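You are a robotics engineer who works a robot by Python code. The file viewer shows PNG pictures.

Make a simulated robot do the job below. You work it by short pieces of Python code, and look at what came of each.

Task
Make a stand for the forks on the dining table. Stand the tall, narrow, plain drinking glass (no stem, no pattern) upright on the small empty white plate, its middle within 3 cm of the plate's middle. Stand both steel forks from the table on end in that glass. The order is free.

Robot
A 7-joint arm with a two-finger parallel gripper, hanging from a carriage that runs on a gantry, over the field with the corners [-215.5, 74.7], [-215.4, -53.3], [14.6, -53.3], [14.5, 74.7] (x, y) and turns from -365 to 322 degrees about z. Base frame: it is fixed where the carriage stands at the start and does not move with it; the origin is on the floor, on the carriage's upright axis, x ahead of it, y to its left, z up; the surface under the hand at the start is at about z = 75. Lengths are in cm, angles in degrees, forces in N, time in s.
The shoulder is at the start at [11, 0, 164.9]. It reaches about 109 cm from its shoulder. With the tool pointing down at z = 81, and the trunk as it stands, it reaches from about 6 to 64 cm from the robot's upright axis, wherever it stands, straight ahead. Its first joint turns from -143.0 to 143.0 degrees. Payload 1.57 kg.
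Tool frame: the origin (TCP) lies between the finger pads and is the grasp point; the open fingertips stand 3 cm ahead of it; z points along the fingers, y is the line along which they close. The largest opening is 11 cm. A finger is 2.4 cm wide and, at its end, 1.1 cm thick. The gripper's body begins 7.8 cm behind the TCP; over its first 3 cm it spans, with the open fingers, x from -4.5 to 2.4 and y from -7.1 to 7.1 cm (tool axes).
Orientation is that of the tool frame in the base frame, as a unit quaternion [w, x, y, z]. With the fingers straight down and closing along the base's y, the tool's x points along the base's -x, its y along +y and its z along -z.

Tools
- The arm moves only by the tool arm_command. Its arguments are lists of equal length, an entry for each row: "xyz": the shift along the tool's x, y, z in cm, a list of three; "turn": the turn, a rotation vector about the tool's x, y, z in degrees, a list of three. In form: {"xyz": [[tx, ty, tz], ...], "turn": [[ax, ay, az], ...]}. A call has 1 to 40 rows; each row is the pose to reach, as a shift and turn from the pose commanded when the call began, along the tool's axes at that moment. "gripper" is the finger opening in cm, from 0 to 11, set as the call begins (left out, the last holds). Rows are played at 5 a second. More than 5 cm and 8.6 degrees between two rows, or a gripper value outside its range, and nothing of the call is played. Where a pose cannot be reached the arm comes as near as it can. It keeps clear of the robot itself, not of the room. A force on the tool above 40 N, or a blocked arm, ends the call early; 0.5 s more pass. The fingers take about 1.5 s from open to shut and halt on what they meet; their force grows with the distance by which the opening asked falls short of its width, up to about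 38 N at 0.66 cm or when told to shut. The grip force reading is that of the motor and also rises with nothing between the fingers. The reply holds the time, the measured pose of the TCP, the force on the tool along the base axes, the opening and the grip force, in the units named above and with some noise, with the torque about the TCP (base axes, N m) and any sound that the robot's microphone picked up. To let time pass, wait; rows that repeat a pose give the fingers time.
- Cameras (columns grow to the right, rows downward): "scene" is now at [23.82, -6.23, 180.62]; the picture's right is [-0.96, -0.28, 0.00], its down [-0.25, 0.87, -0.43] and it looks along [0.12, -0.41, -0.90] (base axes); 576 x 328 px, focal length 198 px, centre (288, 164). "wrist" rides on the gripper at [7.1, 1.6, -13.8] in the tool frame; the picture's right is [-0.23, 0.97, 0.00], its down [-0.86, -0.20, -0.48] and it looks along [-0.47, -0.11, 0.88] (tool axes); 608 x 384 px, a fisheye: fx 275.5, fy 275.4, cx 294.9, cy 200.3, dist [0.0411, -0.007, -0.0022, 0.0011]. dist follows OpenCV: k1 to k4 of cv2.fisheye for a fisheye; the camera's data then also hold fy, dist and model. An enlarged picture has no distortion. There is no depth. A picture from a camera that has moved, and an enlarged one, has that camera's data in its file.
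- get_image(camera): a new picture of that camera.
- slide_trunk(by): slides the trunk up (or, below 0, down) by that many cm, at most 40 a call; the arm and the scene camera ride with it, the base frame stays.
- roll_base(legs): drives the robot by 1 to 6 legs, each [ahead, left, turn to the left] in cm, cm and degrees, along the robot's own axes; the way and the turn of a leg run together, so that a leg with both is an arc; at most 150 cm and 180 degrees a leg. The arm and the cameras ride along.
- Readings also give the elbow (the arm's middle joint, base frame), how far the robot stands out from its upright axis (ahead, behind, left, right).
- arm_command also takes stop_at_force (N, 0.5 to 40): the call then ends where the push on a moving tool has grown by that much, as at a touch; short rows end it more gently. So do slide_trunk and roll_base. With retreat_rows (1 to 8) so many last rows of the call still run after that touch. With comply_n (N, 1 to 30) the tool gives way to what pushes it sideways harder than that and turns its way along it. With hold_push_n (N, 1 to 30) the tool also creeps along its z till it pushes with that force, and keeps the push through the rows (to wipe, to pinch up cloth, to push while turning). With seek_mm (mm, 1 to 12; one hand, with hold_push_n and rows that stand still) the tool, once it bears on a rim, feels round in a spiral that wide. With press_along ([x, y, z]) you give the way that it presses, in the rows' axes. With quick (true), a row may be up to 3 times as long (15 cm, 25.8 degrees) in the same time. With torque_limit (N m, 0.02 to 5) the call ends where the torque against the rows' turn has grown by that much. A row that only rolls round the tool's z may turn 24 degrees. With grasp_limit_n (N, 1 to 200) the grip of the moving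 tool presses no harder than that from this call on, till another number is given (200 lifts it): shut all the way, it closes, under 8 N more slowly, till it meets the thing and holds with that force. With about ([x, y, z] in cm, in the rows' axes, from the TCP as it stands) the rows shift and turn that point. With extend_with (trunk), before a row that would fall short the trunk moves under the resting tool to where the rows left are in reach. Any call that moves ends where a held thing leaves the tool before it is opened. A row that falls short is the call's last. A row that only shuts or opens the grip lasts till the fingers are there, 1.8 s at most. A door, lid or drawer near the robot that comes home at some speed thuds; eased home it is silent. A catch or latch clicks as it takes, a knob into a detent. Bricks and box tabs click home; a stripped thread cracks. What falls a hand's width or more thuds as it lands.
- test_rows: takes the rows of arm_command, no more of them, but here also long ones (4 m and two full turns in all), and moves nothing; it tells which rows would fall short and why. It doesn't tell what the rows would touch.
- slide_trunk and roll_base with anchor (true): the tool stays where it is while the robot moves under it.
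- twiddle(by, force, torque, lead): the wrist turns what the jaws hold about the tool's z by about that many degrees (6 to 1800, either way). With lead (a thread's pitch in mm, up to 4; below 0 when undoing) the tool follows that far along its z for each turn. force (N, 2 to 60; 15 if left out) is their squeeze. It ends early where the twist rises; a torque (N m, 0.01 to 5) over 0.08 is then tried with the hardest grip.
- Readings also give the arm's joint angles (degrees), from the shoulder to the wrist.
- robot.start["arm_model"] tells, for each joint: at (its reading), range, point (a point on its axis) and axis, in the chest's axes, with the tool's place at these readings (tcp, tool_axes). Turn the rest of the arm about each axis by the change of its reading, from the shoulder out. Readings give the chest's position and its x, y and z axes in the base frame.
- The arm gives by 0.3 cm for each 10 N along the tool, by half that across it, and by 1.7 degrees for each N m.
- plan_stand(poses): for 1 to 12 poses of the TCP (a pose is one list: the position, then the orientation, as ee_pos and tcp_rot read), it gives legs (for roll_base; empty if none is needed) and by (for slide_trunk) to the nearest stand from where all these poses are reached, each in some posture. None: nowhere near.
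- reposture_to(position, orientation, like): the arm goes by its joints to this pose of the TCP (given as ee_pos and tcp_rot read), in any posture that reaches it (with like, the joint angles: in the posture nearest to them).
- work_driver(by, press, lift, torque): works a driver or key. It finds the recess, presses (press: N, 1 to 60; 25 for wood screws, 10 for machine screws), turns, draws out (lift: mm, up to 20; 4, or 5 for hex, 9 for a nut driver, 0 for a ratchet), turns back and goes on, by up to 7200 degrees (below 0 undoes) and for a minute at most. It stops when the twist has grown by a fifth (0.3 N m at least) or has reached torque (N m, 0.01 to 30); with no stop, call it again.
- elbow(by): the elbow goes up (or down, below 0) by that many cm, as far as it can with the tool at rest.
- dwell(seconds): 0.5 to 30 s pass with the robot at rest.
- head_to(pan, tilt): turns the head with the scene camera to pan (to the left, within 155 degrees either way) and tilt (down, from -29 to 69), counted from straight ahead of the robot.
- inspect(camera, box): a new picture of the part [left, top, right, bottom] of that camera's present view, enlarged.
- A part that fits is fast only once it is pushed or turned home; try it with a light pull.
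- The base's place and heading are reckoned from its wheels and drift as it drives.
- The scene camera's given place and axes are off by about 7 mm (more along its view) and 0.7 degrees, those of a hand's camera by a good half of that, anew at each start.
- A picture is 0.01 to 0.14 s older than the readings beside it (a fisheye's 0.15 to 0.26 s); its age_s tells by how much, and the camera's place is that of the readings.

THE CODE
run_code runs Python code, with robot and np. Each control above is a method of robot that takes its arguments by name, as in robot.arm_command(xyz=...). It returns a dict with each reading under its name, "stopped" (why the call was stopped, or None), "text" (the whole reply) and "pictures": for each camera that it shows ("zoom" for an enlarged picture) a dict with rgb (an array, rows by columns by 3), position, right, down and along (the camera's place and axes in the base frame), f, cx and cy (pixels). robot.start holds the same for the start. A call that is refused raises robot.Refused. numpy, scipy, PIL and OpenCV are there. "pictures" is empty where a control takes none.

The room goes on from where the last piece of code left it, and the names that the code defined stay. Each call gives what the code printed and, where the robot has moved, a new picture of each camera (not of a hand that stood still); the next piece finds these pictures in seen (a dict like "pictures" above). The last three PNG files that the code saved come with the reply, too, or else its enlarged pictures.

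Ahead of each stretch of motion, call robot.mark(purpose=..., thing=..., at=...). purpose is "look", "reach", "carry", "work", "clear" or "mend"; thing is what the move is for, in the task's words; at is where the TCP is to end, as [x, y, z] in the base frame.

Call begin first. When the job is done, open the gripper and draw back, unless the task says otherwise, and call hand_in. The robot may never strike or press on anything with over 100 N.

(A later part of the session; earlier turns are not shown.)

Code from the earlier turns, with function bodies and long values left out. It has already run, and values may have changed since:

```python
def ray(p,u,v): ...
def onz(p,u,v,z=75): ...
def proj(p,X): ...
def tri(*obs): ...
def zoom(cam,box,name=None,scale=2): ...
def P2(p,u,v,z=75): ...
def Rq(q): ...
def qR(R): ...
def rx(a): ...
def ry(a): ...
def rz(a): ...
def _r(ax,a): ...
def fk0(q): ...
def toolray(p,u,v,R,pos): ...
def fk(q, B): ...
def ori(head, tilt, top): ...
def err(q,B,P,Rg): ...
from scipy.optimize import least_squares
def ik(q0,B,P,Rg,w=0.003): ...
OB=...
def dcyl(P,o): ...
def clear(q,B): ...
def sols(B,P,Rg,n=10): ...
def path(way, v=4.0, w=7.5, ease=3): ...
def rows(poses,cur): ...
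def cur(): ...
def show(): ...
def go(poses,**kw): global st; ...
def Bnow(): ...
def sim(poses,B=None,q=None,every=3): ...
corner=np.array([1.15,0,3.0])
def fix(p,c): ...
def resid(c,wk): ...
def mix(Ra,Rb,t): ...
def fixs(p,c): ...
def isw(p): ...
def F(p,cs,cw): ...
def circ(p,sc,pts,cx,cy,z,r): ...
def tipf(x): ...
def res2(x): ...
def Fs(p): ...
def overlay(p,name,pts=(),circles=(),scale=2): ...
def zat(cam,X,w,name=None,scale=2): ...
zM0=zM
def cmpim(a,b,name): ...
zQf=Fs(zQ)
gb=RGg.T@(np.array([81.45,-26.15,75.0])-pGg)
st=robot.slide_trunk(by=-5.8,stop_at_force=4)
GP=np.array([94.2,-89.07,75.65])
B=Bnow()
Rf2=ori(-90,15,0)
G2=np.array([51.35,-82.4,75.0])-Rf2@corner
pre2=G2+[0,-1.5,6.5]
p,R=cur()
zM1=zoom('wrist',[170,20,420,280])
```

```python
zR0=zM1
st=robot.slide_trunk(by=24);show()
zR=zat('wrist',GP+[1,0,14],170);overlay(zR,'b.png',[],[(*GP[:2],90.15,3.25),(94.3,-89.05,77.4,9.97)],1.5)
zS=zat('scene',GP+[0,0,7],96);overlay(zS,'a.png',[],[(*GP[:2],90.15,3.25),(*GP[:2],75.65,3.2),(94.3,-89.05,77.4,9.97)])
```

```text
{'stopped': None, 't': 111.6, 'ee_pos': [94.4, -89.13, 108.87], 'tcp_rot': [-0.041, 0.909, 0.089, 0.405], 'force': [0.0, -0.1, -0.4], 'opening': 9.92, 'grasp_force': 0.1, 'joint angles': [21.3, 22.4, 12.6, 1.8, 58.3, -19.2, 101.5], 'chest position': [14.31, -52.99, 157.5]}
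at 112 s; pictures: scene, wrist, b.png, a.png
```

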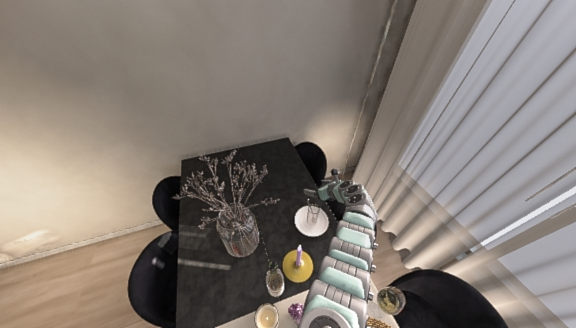

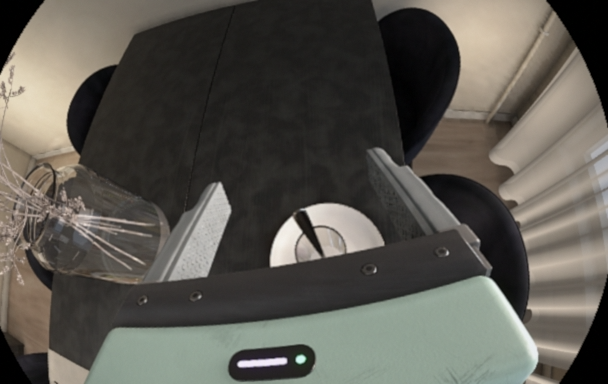

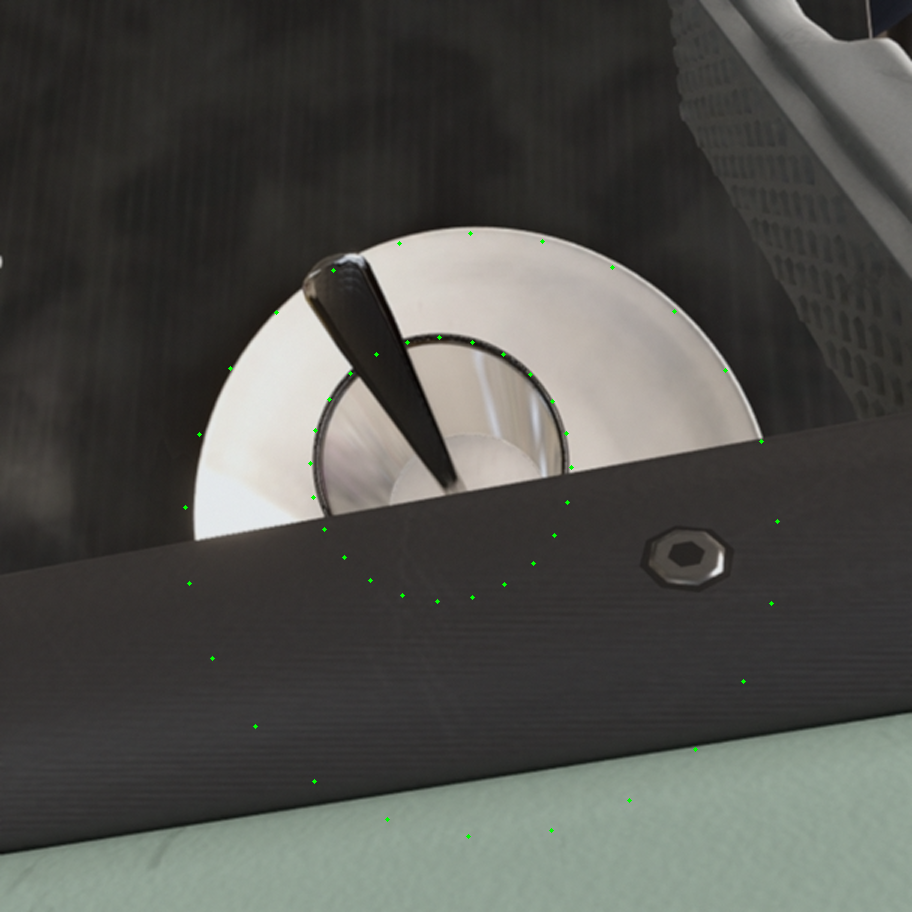

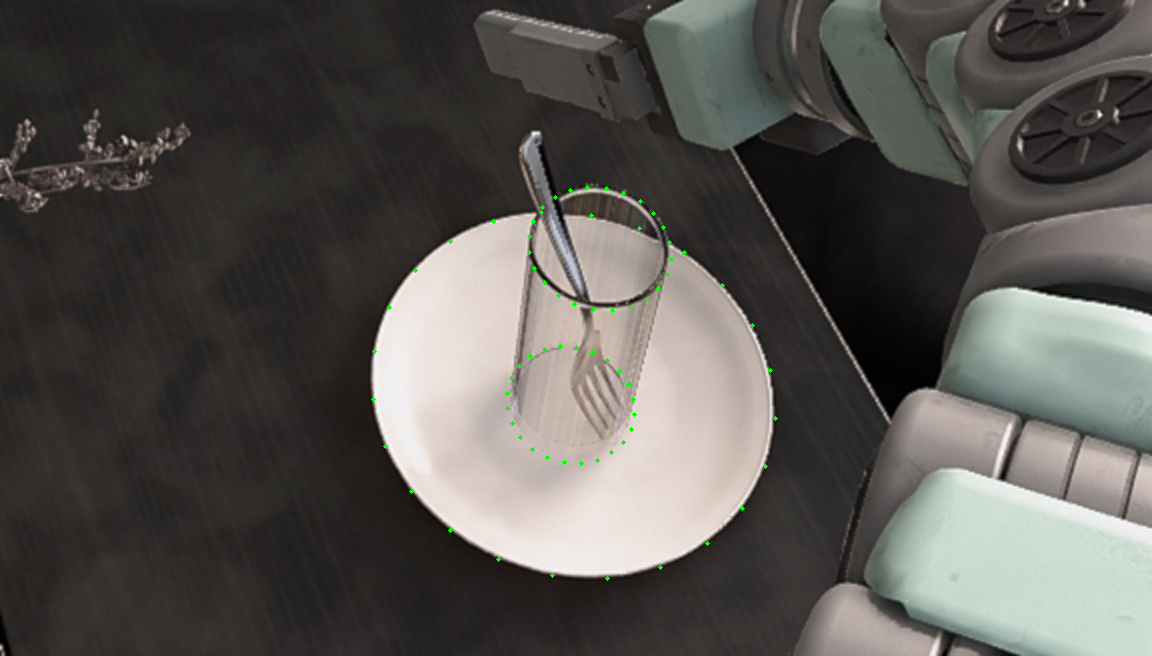

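```python
p,R=cur()
pa=path([cur(),(np.array([74,-91,105]),mix(R,Rf2,.45)),(np.array([57,-86,97]),mix(R,Rf2,.9)),(pre2,Rf2)],v=3.3,w=5.5)
q=sim(pa,every=4)
t=robot.test_rows(**rows(pa+[(G2,Rf2)],cur()))['text'];print(t)
robot.mark(purpose='reach',thing='second steel fork',at=G2.round(1).tolist())
if t=='every row is in reach':
    go(pa,gripper=4.6)
    print(clear(np.array(st['joint angles']),Bnow()))
    zT=zoom('wrist',[185,60,405,290],'a.png',2)
```

```text
0 [ 94. -89. 109.] [ 20.  22.  14.   2.  58. -20. 101.] 0.0 [('twig3', 14.5), ('candle', 17.3)]
4 [ 85. -91. 108.] [  9.  19.  24.   5.  59. -25.  94.] 0.0 [('candle', 15.7), ('twig3', 19.6)]
8 [ 76. -91. 106.] [ -0.  14.  32.   8.  65. -29.  85.] 0.0 [('candle', 14.9), ('bottle', 23.5)]
12 [ 67. -90. 103.] [  3.   7.  36.  15.  73. -30.  87.] 0.0 [('candle', 14.8), ('wineA', 17.5)]
16 [ 59. -87.  99.] [ 13.   2.  36.  23.  66. -30.  90.] 0.0 [('wineA', 11.8), ('candle', 14.1)]
20 [ 53. -85.  89.] [  7.  -3.  33.  23.  52. -27.  88.] 0.0 [('tumbA', 8.6), ('wineA', 9.8)]
23 [ 51. -84.  85.] [  1.  -4.  29.  21.  45. -25.  87.] 0.0 [('tumbA', 5.8), ('wineA', 9.6)]
every row is in reach
{'stopped': None, 't': 116.9, 'ee_pos': [51.43, -84.01, 84.73], 'tcp_rot': [0.093, 0.7, 0.701, -0.093], 'force': [-0.3, -0.6, -0.2], 'opening': 4.65, 'grasp_force': 0.0, 'joint angles': [6.2, -2.7, 26.7, 21.7, 38.6, -26.1, 84.1], 'chest position': [14.31, -52.99, 157.5]}
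[('tumbA', 5.7), ('wineA', 9.9)]
at 117 s; pictures: scene, wrist, a.png
```

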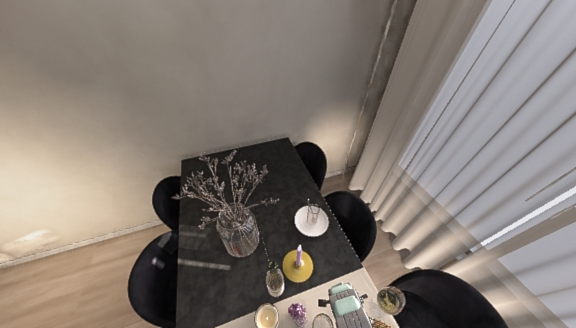

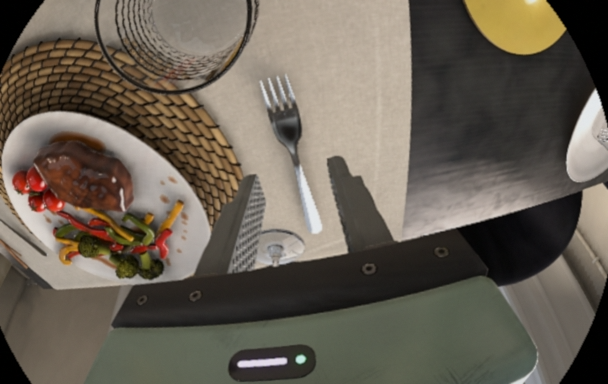

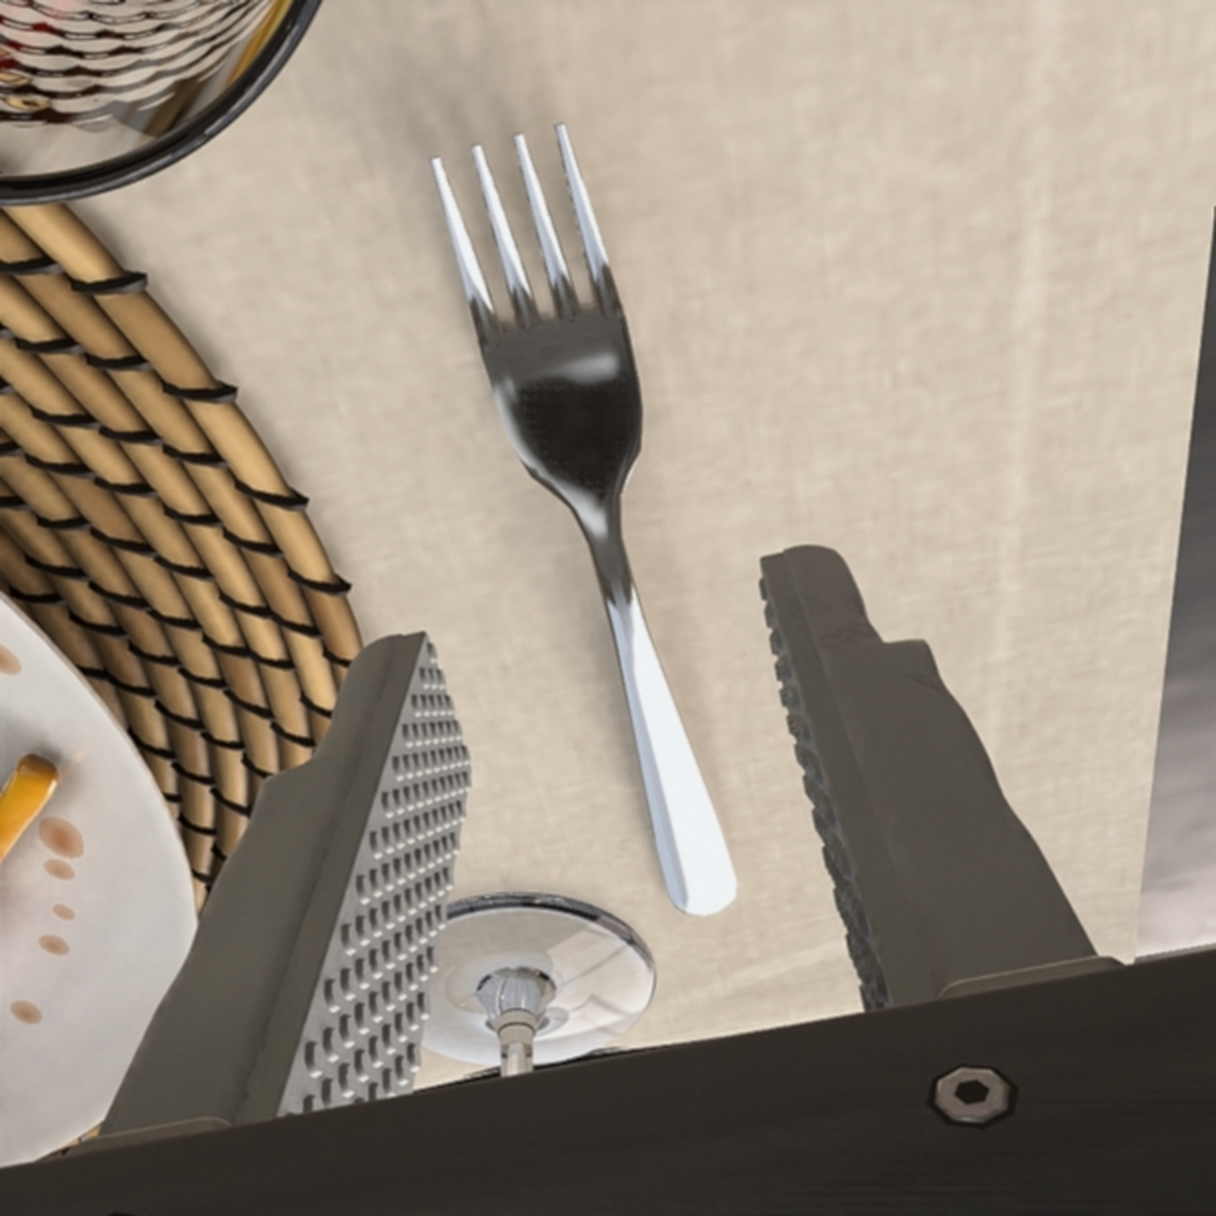

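```python
zTf=Fs(zT)
for a,b,z in[((432,159),(566,124),75.9),((468,303),(611,265),75.35),((481,350),(626,315),75.25),((496,402),(639,370),75.25),((516,448),(643,420),75.5),((600,590),(633,582),76.1),((666,892),(737,878),75.2)]:
    A=P2(zTf,*a,z);Bb=P2(zTf,*b,z);print((A+Bb)/2,round(np.linalg.norm(A-Bb),2))
print('end',P2(zTf,705,915,75.15),tri((zTf,352.5,457.5),(zQf,324,143.5)))
print('tips',tri((zTf,218,79),(zQf,151,237)),tri((zTf,280.5,62),(zQf,139.5,213)))
print('mat',[P2(zTf,u,v,75.6) for u,v in[(145,278),(235,390),(308,500),(351,583)]])
Wt=Fs(seen['wrist'])
g=least_squares(lambda g:np.r_[circ(zQf,2,[(110,580),(135,492),(205,456),(280,495),(325,600)],*g),circ(Wt,1,[(96,15),(115,66),(170,93),(225,72),(256,20)],*g)],[48,-73,82,4]).x;print('tumbler',g)
print('body edge',G2+Rf2@[2.4,0,-7.8],'camera',G2+Rf2@[8.6,1.6,-13])
```

```text
[ 51.33 -79.52  75.9 ] 2.05
[ 51.3  -81.98  75.35] 2.43
[ 51.31 -82.88  75.25] 2.52
[ 51.3  -83.89  75.25] 2.56
[ 51.31 -84.71  75.5 ] 2.3
[ 51.29 -87.65  76.1 ] 0.64
[ 51.27 -97.6   75.2 ] 1.78
end [ 51.15 -98.81  75.15] (array([ 51.27, -98.26,  75.64]), [0.08, 0.08])
tips (array([ 50.43, -79.14,  76.57]), [0.17, 0.17]) (array([ 52.28, -78.95,  77.09]), [0.19, 0.19])
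mat [array([ 45.32, -80.24,  75.6 ]), array([ 45.89, -82.37,  75.6 ]), array([ 46.26, -84.69,  75.6 ]), array([ 46.36, -86.61,  75.6 ])]
tumbler [ 47.91 -72.64  81.86   4.28]
body edge [ 51.35 -78.4   85.11] camera [ 52.95 -71.06  88.53]
at 117 s; pictures: none, as the robot has not moved
```

```python
G2=np.array([51.32,-82.35,75.5])-Rf2@corner
go(path([cur(),(G2,Rf2)],v=2.0,ease=2))
print(st['force'])
if st['stopped'] is None and abs(st['force'][2])<2.5:
    go([(G2-np.array([0,0,0.1*i]),Rf2) for i in range(1,10)],stop_at_force=2.5)
p,R=cur();print('corner',p+R@corner,'y axis',R[:,1])
zU=zoom('wrist',[205,85,385,275],'a.png',1.5)
```

```text
{'stopped': None, 't': 118.7, 'ee_pos': [51.25, -82.85, 78.72], 'tcp_rot': [0.092, 0.701, 0.702, -0.093], 'force': [0.6, -0.3, 0.8], 'opening': 4.65, 'grasp_force': 0.1, 'joint angles': [-3.0, -2.3, 22.9, 17.5, 33.3, -22.4, 83.9], 'chest position': [14.27, -52.92, 157.76]}
[0.6, -0.3, 0.8]
{'stopped': "stopped in row 7: the force on the tool changed by as much as was asked; the commanded pose now lies on the row's line, as far along as the tool got", 't': 120.5, 'ee_pos': [51.4, -82.69, 78.37], 'tcp_rot': [0.092, 0.701, 0.702, -0.093], 'force': [-0.5, 0.3, 0.9], 'opening': 4.65, 'grasp_force': 0.0, 'joint angles': [-3.5, -2.2, 22.5, 17.2, 32.7, -22.2, 83.8], 'chest position': [14.27, -52.92, 157.76]}
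corner [ 51.39 -82.36  75.17] y axis [ 1.  0. -0.]
at 121 s; pictures: scene, wrist, a.png
```

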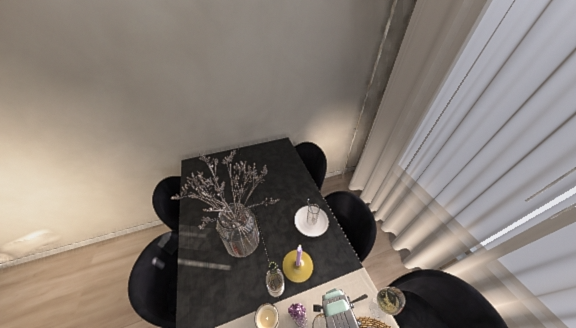

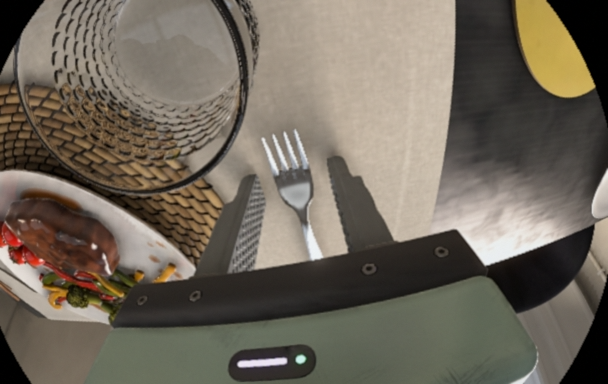

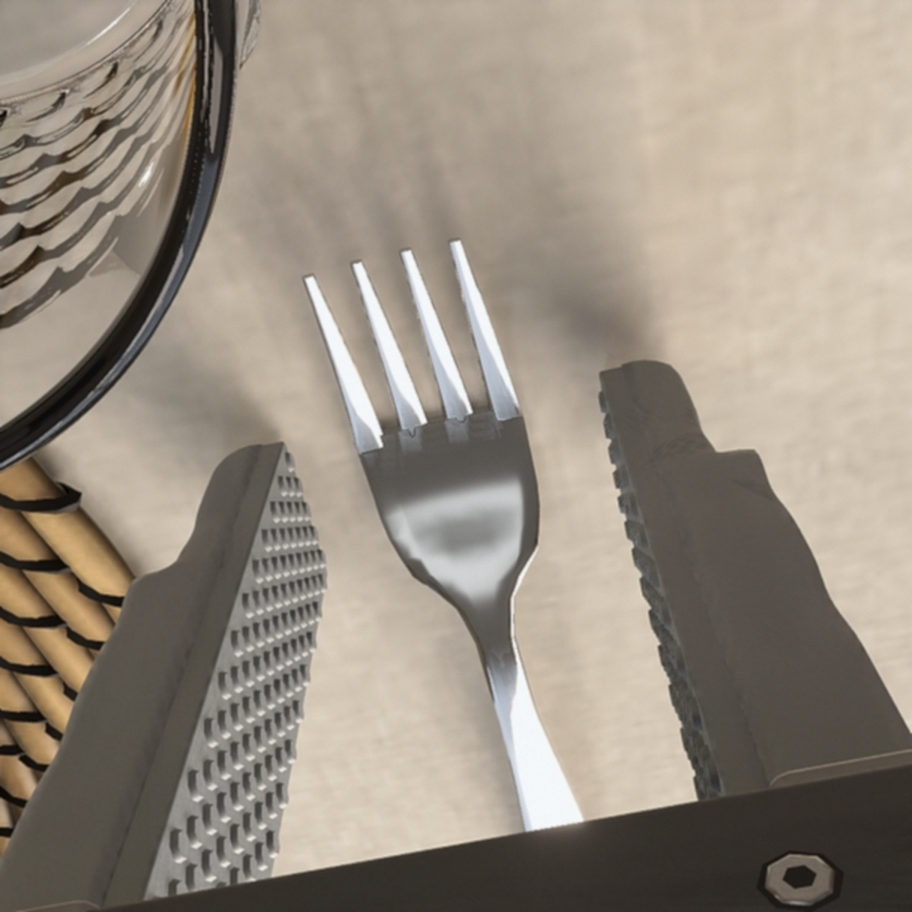

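```python
zUf=Fs(zU)
T=[tri((zTf,a[0]/2,a[1]/2),(zUf,b[0]/1.5,b[1]/1.5)) for a,b in[((436,158),(309,277)),((561,124),(456,240)),((527,330),(412,436)),((570,319),(461,424)),((145,280),(81,495))]]
for t in T:print(t)
p,R=cur()
if T[2][0][2]>(p+R@corner)[2]-0.15:
    go([(p-np.array([0,0,0.07]),R)]*5,gripper=0)
    print(st['text'])
    pF,RF=cur()
    zU1=zoom('wrist',[205,85,385,275]);cmpim(zU,zU1,'a.png')
```

```text
(array([ 50.14, -79.89,  74.65]), [0.05, 0.05])
(array([ 52.18, -79.94,  74.48]), [0.04, 0.04])
(array([ 50.75, -83.17,  74.26]), [0.04, 0.04])
(array([ 51.53, -83.2 ,  74.19]), [0.03, 0.03])
(array([ 47.35, -79.1 ,  79.41]), [0.57, 0.57])
at 121 s; pictures: none, as the robot has not moved
```

```python
for z in(74.2,74.6,75,75.4,75.8,76.2,76.6):
    f=lambda p,s_,a,b:round(np.linalg.norm(onz(p,a[0]/s_,a[1]/s_,z)-onz(p,b[0]/s_,b[1]/s_,z)),3)
    print(z,'tips',f(zTf,2,(436,158),(561,124)),f(zUf,1.5,(309,277),(456,240)),'head',f(zTf,2,(488,375),(634,343)),f(zUf,1.5,(371,490),(534,452)))
for i in range(4):
    r_=robot.get_image(camera='wrist');print(r_.get('ee_pos'),r_.get('force'),r_['pictures']['wrist']['position'])
print(zT['position'],zU['position'],Wt['position'],zT['along'].round(4).tolist(),zU['along'].round(4).tolist())
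zV=zoom('wrist',[310,135,370,195],'a.png',1.2)
```

```text
74.2 tips 2.079 2.128 head 2.695 2.713
74.6 tips 2.041 2.073 head 2.646 2.642
75 tips 2.003 2.017 head 2.597 2.571
75.4 tips 1.965 1.962 head 2.548 2.501
75.8 tips 1.927 1.907 head 2.499 2.43
76.2 tips 1.89 1.851 head 2.45 2.359
76.6 tips 1.852 1.796 head 2.4 2.289
None None [ 53.   -72.15  89.7 ]
None None [ 53.   -72.15  89.7 ]
None None [ 53.   -72.15  89.7 ]
None None [ 53.   -72.15  89.7 ]
[ 53.07 -73.7   96.28] [ 53.   -72.15  89.7 ] [ 53.2  -73.3   96.15] [-0.1104, -0.6775, -0.7271] [-0.1111, -0.6771, -0.7276]
at 121 s; pictures: a.png
```

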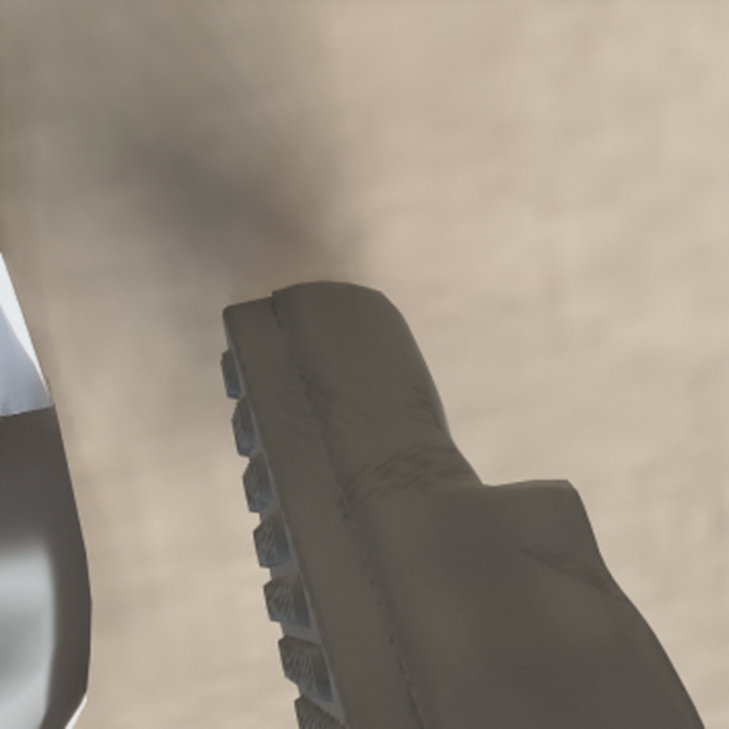

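```python
p,R=cur()
go([(p-np.array([0,0,0.09]),R)]*5,gripper=0)
print(st['text'])
pF,RF=cur()
zU1=zoom('wrist',[205,85,385,275]);cmpim(zU,zU1,'a.png')
```

```text
{'stopped': None, 't': 123.9, 'ee_pos': [51.53, -82.65, 78.47], 'tcp_rot': [0.093, 0.702, 0.7, -0.091], 'force': [1.1, 1.2, 7.8], 'opening': 0.0, 'grasp_force': 29.8, 'joint angles': [-3.3, -2.2, 22.5, 17.3, 32.6, -22.2, 84.0], 'chest position': [14.3, -52.93, 157.76]}
t: 123.9
ee_pos: [51.53, -82.65, 78.47]
tcp_rot: [0.093, 0.702, 0.7, -0.091]
force: [1.1, 1.2, 7.8]
mean force: [0.89, 0.67, 7.99]
ft_torque: [0.02, -0.03, 0.03]
opening: 0.0
grasp_force: 29.8
joint angles: [-3.3, -2.2, 22.5, 17.3, 32.6, -22.2, 84.0]
elbow: [32.92, -70.59, 115.85]
joints allow a turn about the tool's z of: [140.0, -350.0]
trunk travel left (down, up): [-51.5, 8.0]
robot x, y, heading: [14.28, -53.12, 0.0]
stands out: [42.8, 14.0, 10.0, 31.9]
chest position: [14.3, -52.93, 157.76]
chest axes: [[1.0, -0.0002, 0.0005], [0.0002, 1.0, -0.0001], [-0.0005, 0.0001, 1.0]]
head pan, tilt: [-20.1, 45.0]
at 124 s; pictures: scene, wrist, a.png
```

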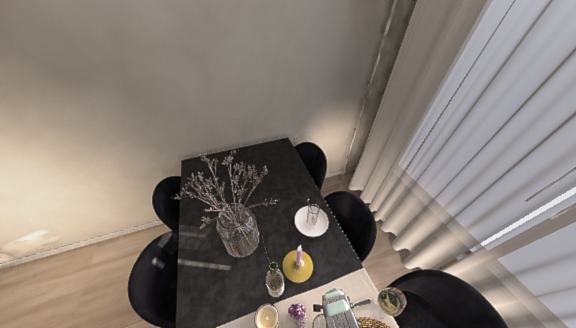

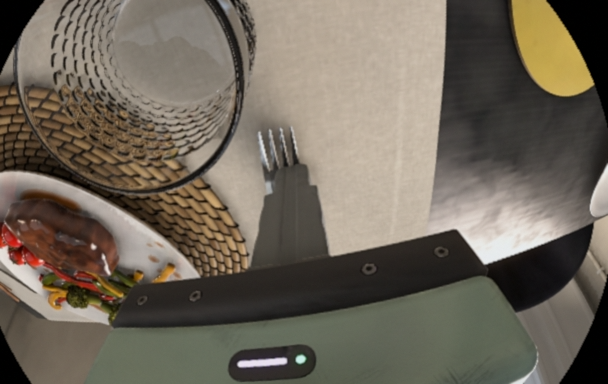

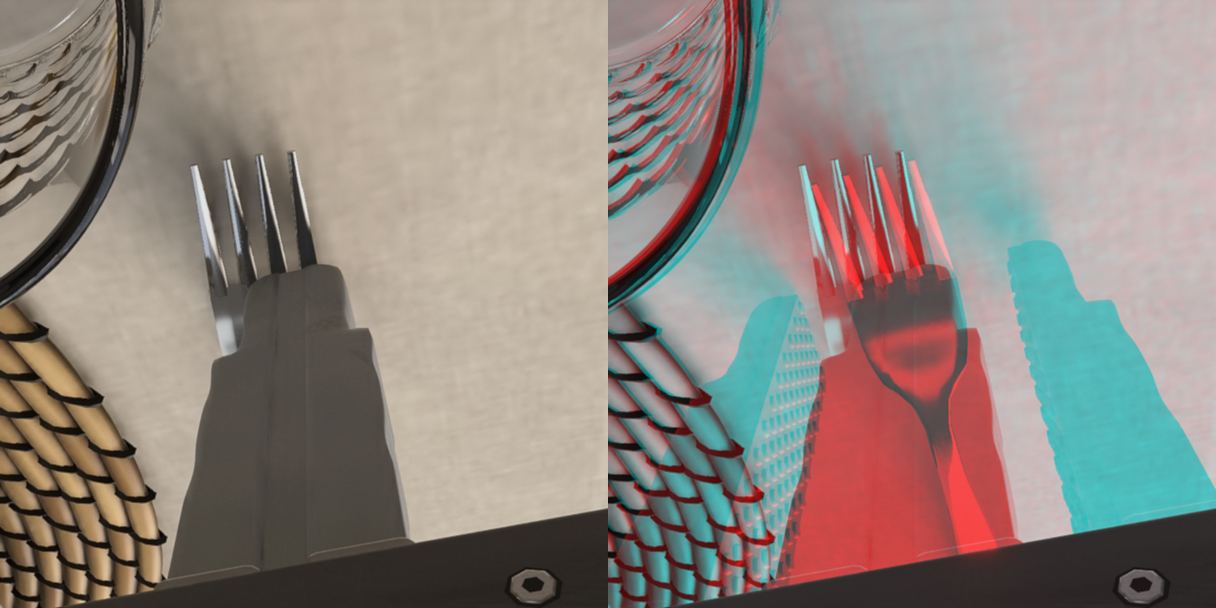

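```python
for a,b,z in[((415,578),(538,546),75.6),((455,607),(516,590),75.9),((472,634),(514,624),76.1),((483,660),(518,652),76.2),((491,692),(527,684),76.2),((499,725),(540,716),76.2),((510,770),(558,760),76.1),((523,825),(580,815),75.9)]:
    A=onz(zUf,a[0]/1.5,a[1]/1.5,z);Bb=onz(zUf,b[0]/1.5,b[1]/1.5,z);print((A+Bb)/2,round(np.linalg.norm(A-Bb),2))
for a,b,z in[((572,508),(620,496),75.9),((590,550),(622,542),76.15),((601,590),(634,582),76.2),((612,635),(651,626),76.2),((626,700),(677,688),76)]:
    A=P2(zTf,*a,z);Bb=P2(zTf,*b,z);print((A+Bb)/2,round(np.linalg.norm(A-Bb),2))
```

```text
[ 51.29 -84.83  75.6 ] 2.01
[ 51.3  -85.36  75.9 ] 1.01
[ 51.3  -85.87  76.1 ] 0.69
[ 51.31 -86.42  76.2 ] 0.59
[ 51.29 -87.23  76.2 ] 0.62
[ 51.3  -88.11  76.2 ] 0.72
[ 51.3  -89.54  76.1 ] 0.89
[ 51.29 -91.6   75.9 ] 1.11
[ 51.31 -85.89  75.9 ] 0.9
[ 51.3  -86.69  76.15] 0.61
[ 51.31 -87.59  76.2 ] 0.64
[ 51.35 -88.68  76.2 ] 0.78
[ 51.38 -90.54  76.  ] 1.07
at 124 s; pictures: none, as the robot has not moved
```

```python
Rf3=ori(-90,20,0)
G3=np.array([51.3,-86.25,75.22])-Rf3@corner
p,R=cur()
robot.mark(purpose='mend',thing='second steel fork',at=G3.round(1).tolist())
pa=[(p+[0,0,h],R) for h in(0.2,0.45,0.9)]+path([(p+[0,0,0.9],R),(p+[0,-1,1.6],mix(R,Rf3,.3)),(G3+[0,0,1.6],Rf3)],v=1.2,w=3,ease=1)
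go(pa,gripper=3.2)
zW=zoom('wrist',[205,75,395,275],'a.png',1.5)
```

```text
{'stopped': None, 't': 126.0, 'ee_pos': [51.13, -86.49, 79.89], 'tcp_rot': [0.123, 0.698, 0.695, -0.124], 'force': [-0.2, -0.5, -0.8], 'opening': 3.21, 'grasp_force': 0.1, 'joint angles': [-3.5, -2.2, 23.6, 17.0, 29.8, -21.9, 85.1], 'chest position': [14.26, -52.92, 157.76]}
at 126 s; pictures: scene, wrist, a.png
```

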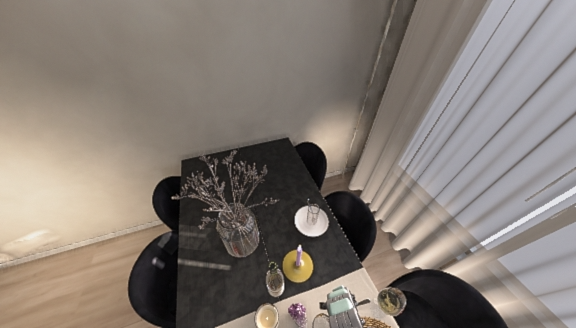

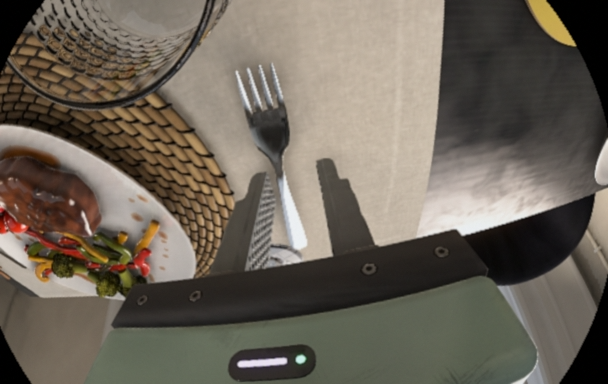

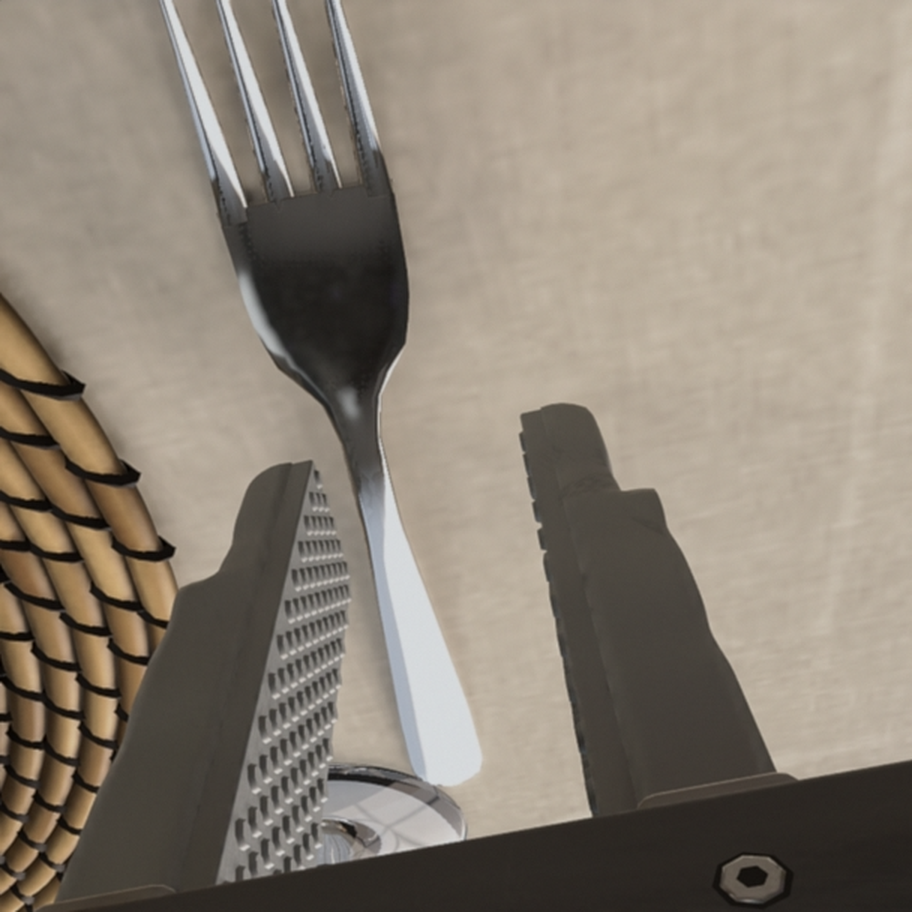

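```python
zWf=Fs(zW);C=[]
for a,b,z in[((222,232),(395,195),75.35),((238,290),(407,262),75.35),((327,410),(381,400),75.95),((344,452),(382,442),76.2),((354,490),(392,480),76.25),((364,530),(410,520),76.25),((378,610),(438,600),76.1),((407,765),(481,752),75.35)]:
    A=onz(zWf,a[0]/1.5,a[1]/1.5,z);Bb=onz(zWf,b[0]/1.5,b[1]/1.5,z);C.append((A+Bb)/2);print((A+Bb)/2,round(np.linalg.norm(A-Bb),2))
print('end',onz(zWf,450/1.5,787/1.5,75.3))
print(st['text'])
zX=zoom('wrist',[270,220,330,275]);overlay(zX,'a.png',[],[(45.76,-100.01,75.2,3.8)],1.2)
zY=zat('scene',[46,-100,85],90);overlay(zY,'b.png',[],[(45.76,-100.01,75.2,3.8),(45.75,-100,95.7,3.3)])
```

```text
[ 50.5  -82.79  75.35] 2.53
[ 50.4  -83.82  75.35] 2.56
[ 50.31 -85.84  75.95] 0.87
[ 50.27 -86.51  76.2 ] 0.64
[ 50.21 -87.32  76.25] 0.66
[ 50.2  -88.3   76.25] 0.82
[ 50.03 -90.63  76.1 ] 1.15
[ 49.38 -97.12  75.35] 1.78
end [ 49.25 -98.48  75.3 ]
t: 126.0
ee_pos: [51.13, -86.49, 79.89]
tcp_rot: [0.123, 0.698, 0.695, -0.124]
force: [-0.2, -0.5, -0.8]
ft_torque: [0.02, -0.03, 0.01]
opening: 3.21
grasp_force: 0.1
joint angles: [-3.5, -2.2, 23.6, 17.0, 29.8, -21.9, 85.1]
elbow: [33.01, -71.4, 116.21]
joints allow a turn about the tool's z of: [140.0, -340.0]
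trunk travel left (down, up): [-51.5, 8.0]
robot x, y, heading: [14.28, -53.12, 0.0]
stands out: [42.5, 14.0, 10.0, 35.6]
chest position: [14.26, -52.92, 157.76]
chest axes: [[1.0, -0.0002, 0.0], [0.0002, 1.0, 0.0], [0.0, 0.0, 1.0]]
head pan, tilt: [-20.1, 45.0]
at 126 s; pictures: a.png, b.png
```

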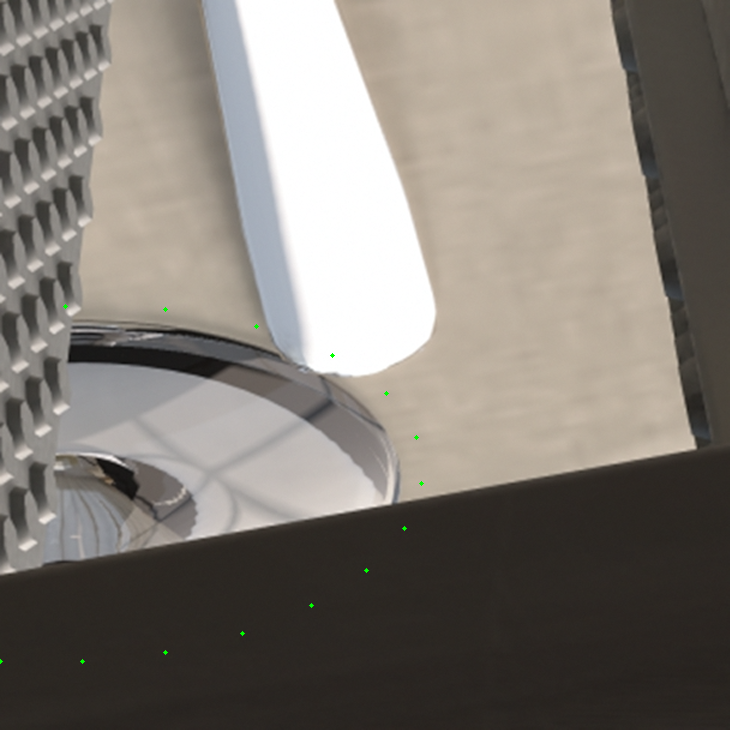

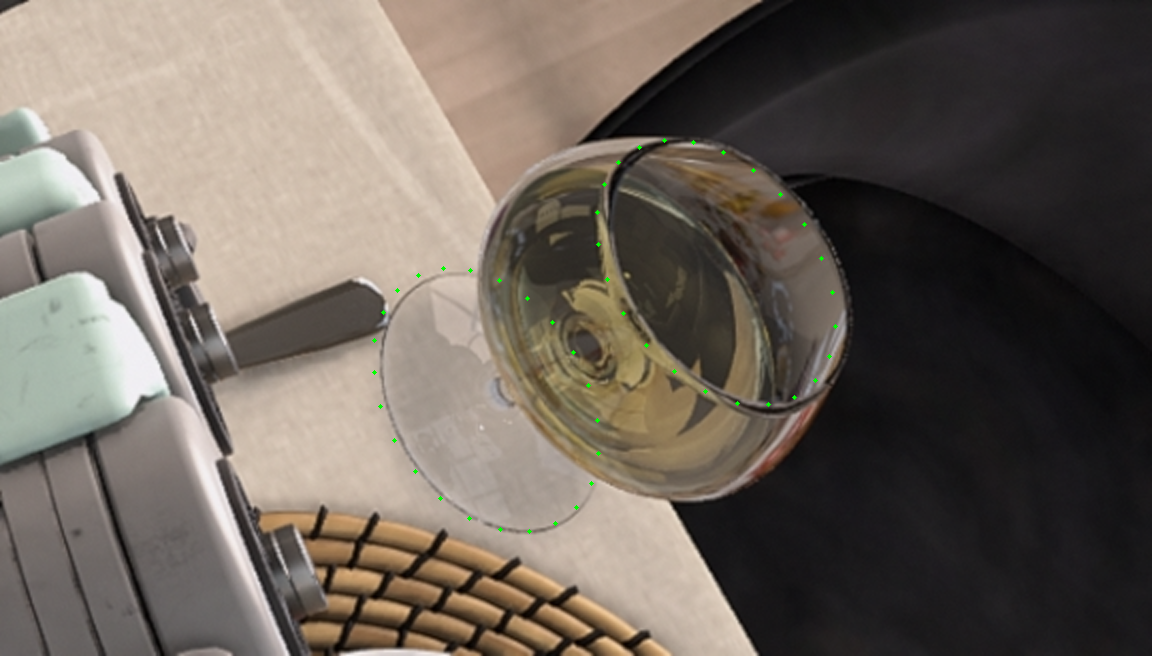

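```python
Rf3=ori(-92.5,20,0)
G3=np.array([50.4,-86.25,75.25])-Rf3@corner
robot.mark(purpose='mend',thing='second steel fork',at=G3.round(1).tolist())
go(path([cur(),(G3+[0.1,0,0.9],Rf3),(G3,Rf3)],v=0.7,w=2,ease=1))
p,R=cur();print('corner',p+R@corner)
zW2=zoom('wrist',[205,75,395,275],'a.png',1.5)
```

```text
{'stopped': None, 't': 127.7, 'ee_pos': [50.41, -86.12, 78.35], 'tcp_rot': [0.121, 0.709, 0.684, -0.126], 'force': [0.3, 1.0, 3.4], 'opening': 3.21, 'grasp_force': 0.0, 'joint angles': [-4.2, -2.0, 22.4, 16.2, 27.9, -21.3, 86.5], 'chest position': [14.28, -52.92, 157.76]}
corner [ 50.41 -86.07  75.14]
at 128 s; pictures: scene, wrist, a.png
```

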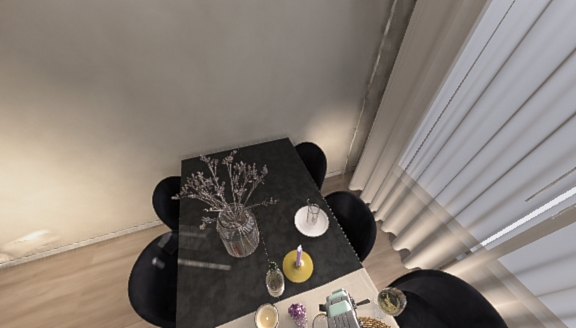

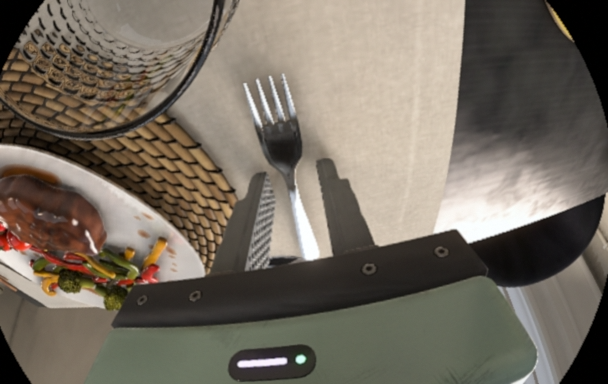

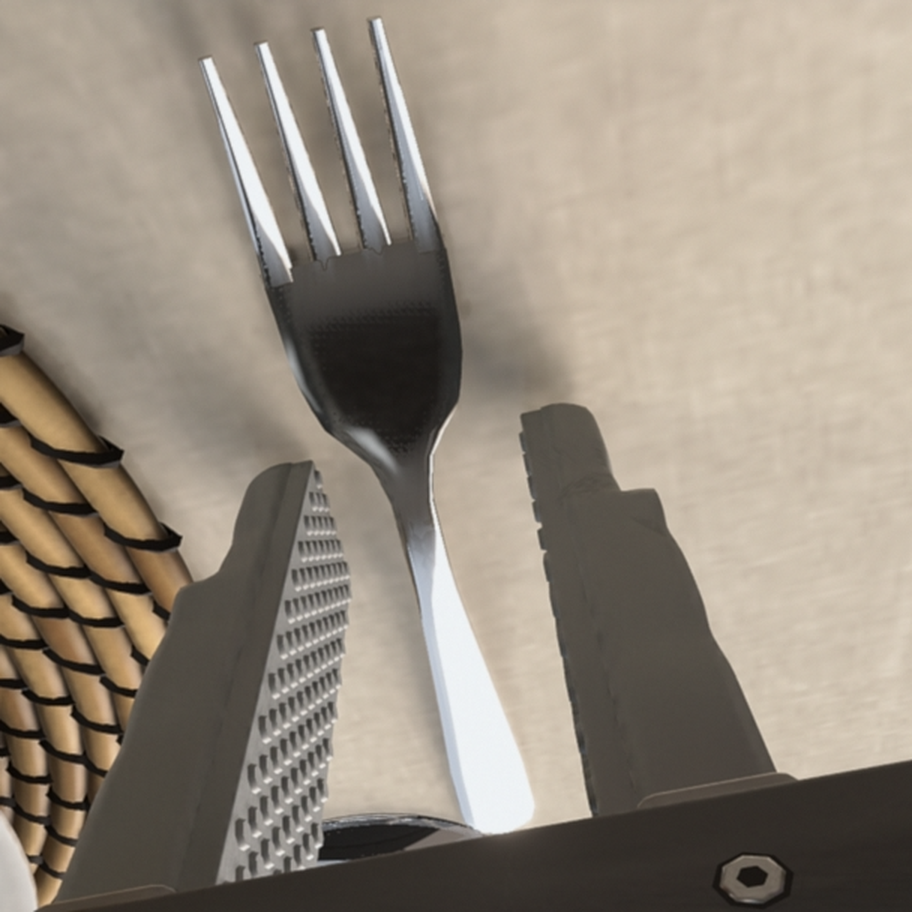

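```python
p,R=cur()
go([(p+[0,-0.1,0.18],R),(p+[-0.02,-0.48,0.18],R)])
go([cur()],gripper=0)
print(st['text'])
pF,RF=cur()
zW3=zoom('wrist',[205,75,395,275]);cmpim(zW2,zW3,'a.png')
```

```text
{'stopped': None, 't': 128.6, 'ee_pos': [50.22, -86.71, 78.45], 'tcp_rot': [0.121, 0.709, 0.684, -0.126], 'force': [0.4, 0.8, 0.3], 'opening': 3.21, 'grasp_force': 0.0, 'joint angles': [-3.9, -1.9, 22.7, 16.0, 28.6, -21.2, 85.5], 'chest position': [14.27, -52.92, 157.76]}
{'stopped': None, 't': 129.6, 'ee_pos': [50.35, -86.77, 78.68], 'tcp_rot': [0.122, 0.711, 0.681, -0.125], 'force': [0.8, -0.9, 4.2], 'opening': 0.94, 'grasp_force': 37.6, 'joint angles': [-3.7, -1.9, 22.7, 16.1, 28.4, -21.3, 86.0], 'chest position': [14.28, -52.94, 157.77]}
t: 129.6
ee_pos: [50.35, -86.77, 78.68]
tcp_rot: [0.122, 0.711, 0.681, -0.125]
force: [0.8, -0.9, 4.2]
mean force: [0.16, -0.07, 1.67]
ft_torque: [-0.01, -0.04, -0.04]
opening: 0.94
grasp_force: 37.6
joint angles: [-3.7, -1.9, 22.7, 16.1, 28.4, -21.3, 86.0]
elbow: [33.09, -71.15, 115.25]
joints allow a turn about the tool's z of: [130.0, -360.0]
trunk travel left (down, up): [-51.5, 8.0]
robot x, y, heading: [14.28, -53.12, 0.0]
stands out: [42.0, 14.0, 10.0, 36.0]
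chest position: [14.28, -52.94, 157.77]
chest axes: [[1.0, -0.0002, 0.0002], [0.0002, 1.0, -0.0002], [-0.0002, 0.0002, 1.0]]
head pan, tilt: [-20.1, 45.0]
at 130 s; pictures: scene, wrist, a.png
```

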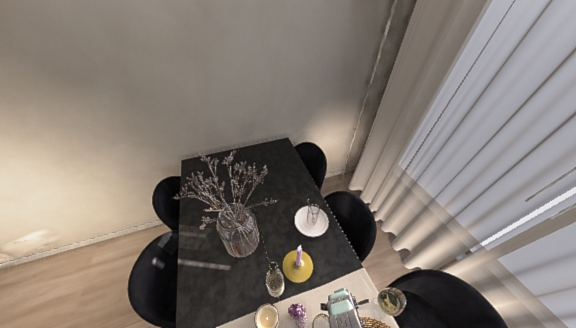

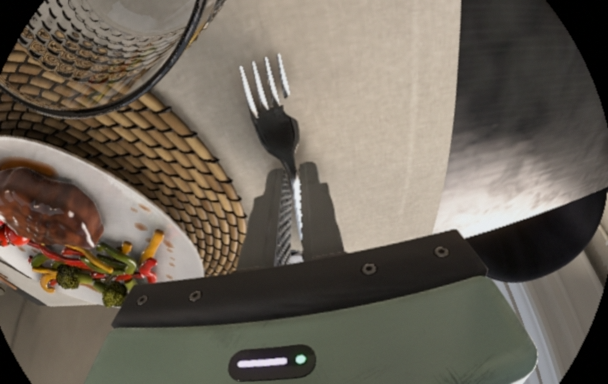

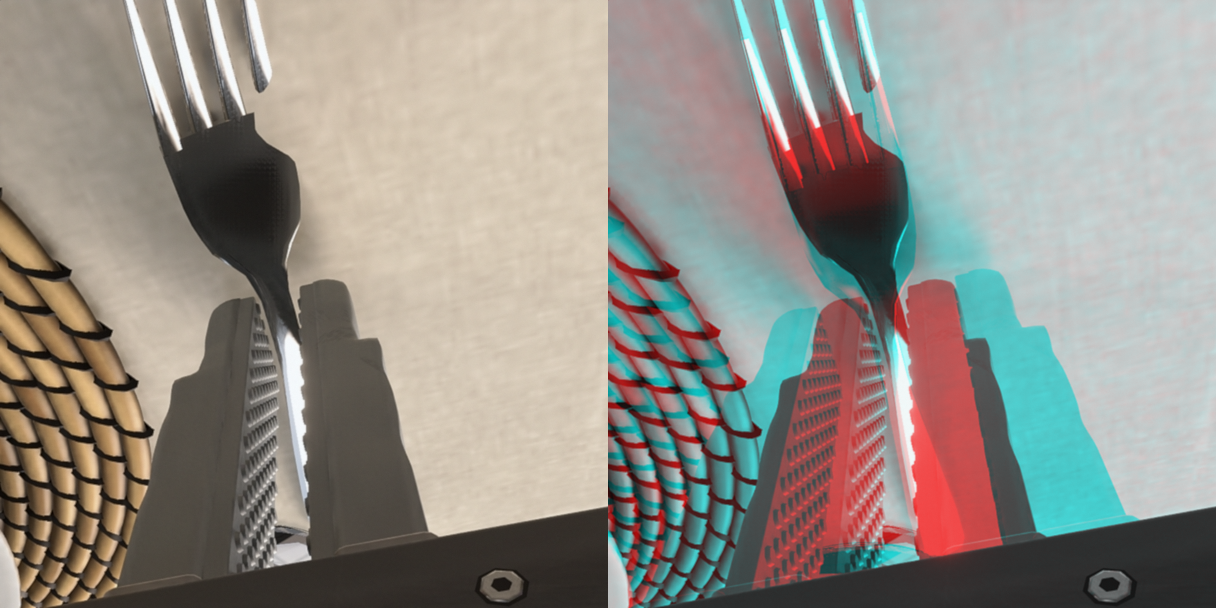

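```python
robot.mark(purpose='carry',thing='second steel fork',at=[92,-89.5,93.5])
go([(pF+np.array(d),RF) for d in[(0.1,0.1,0.15),(0.35,0.25,0.5),(0.9,0.4,1.1),(1.8,0.5,1.9),(2.7,0.5,2.6),(3.2,0.5,3.0)]])
pF2,RF2=cur()
zW4=zoom('wrist',[180,45,400,275],'a.png',2)
zY=zat('scene',[52,-94,80],110);overlay(zY,'b.png',[],[(45.76,-100.01,75.2,3.8),(45.75,-100,95.7,3.3)])
```

```text
{'stopped': None, 't': 132.2, 'ee_pos': [53.72, -86.37, 81.39], 'tcp_rot': [0.121, 0.711, 0.681, -0.125], 'force': [-0.6, -0.3, -0.4], 'opening': 0.23, 'grasp_force': 37.9, 'joint angles': [-2.7, -0.9, 23.5, 17.3, 28.8, -23.6, 86.0], 'chest position': [14.27, -52.92, 157.76]}
at 132 s; pictures: scene, wrist, a.png, b.png
```

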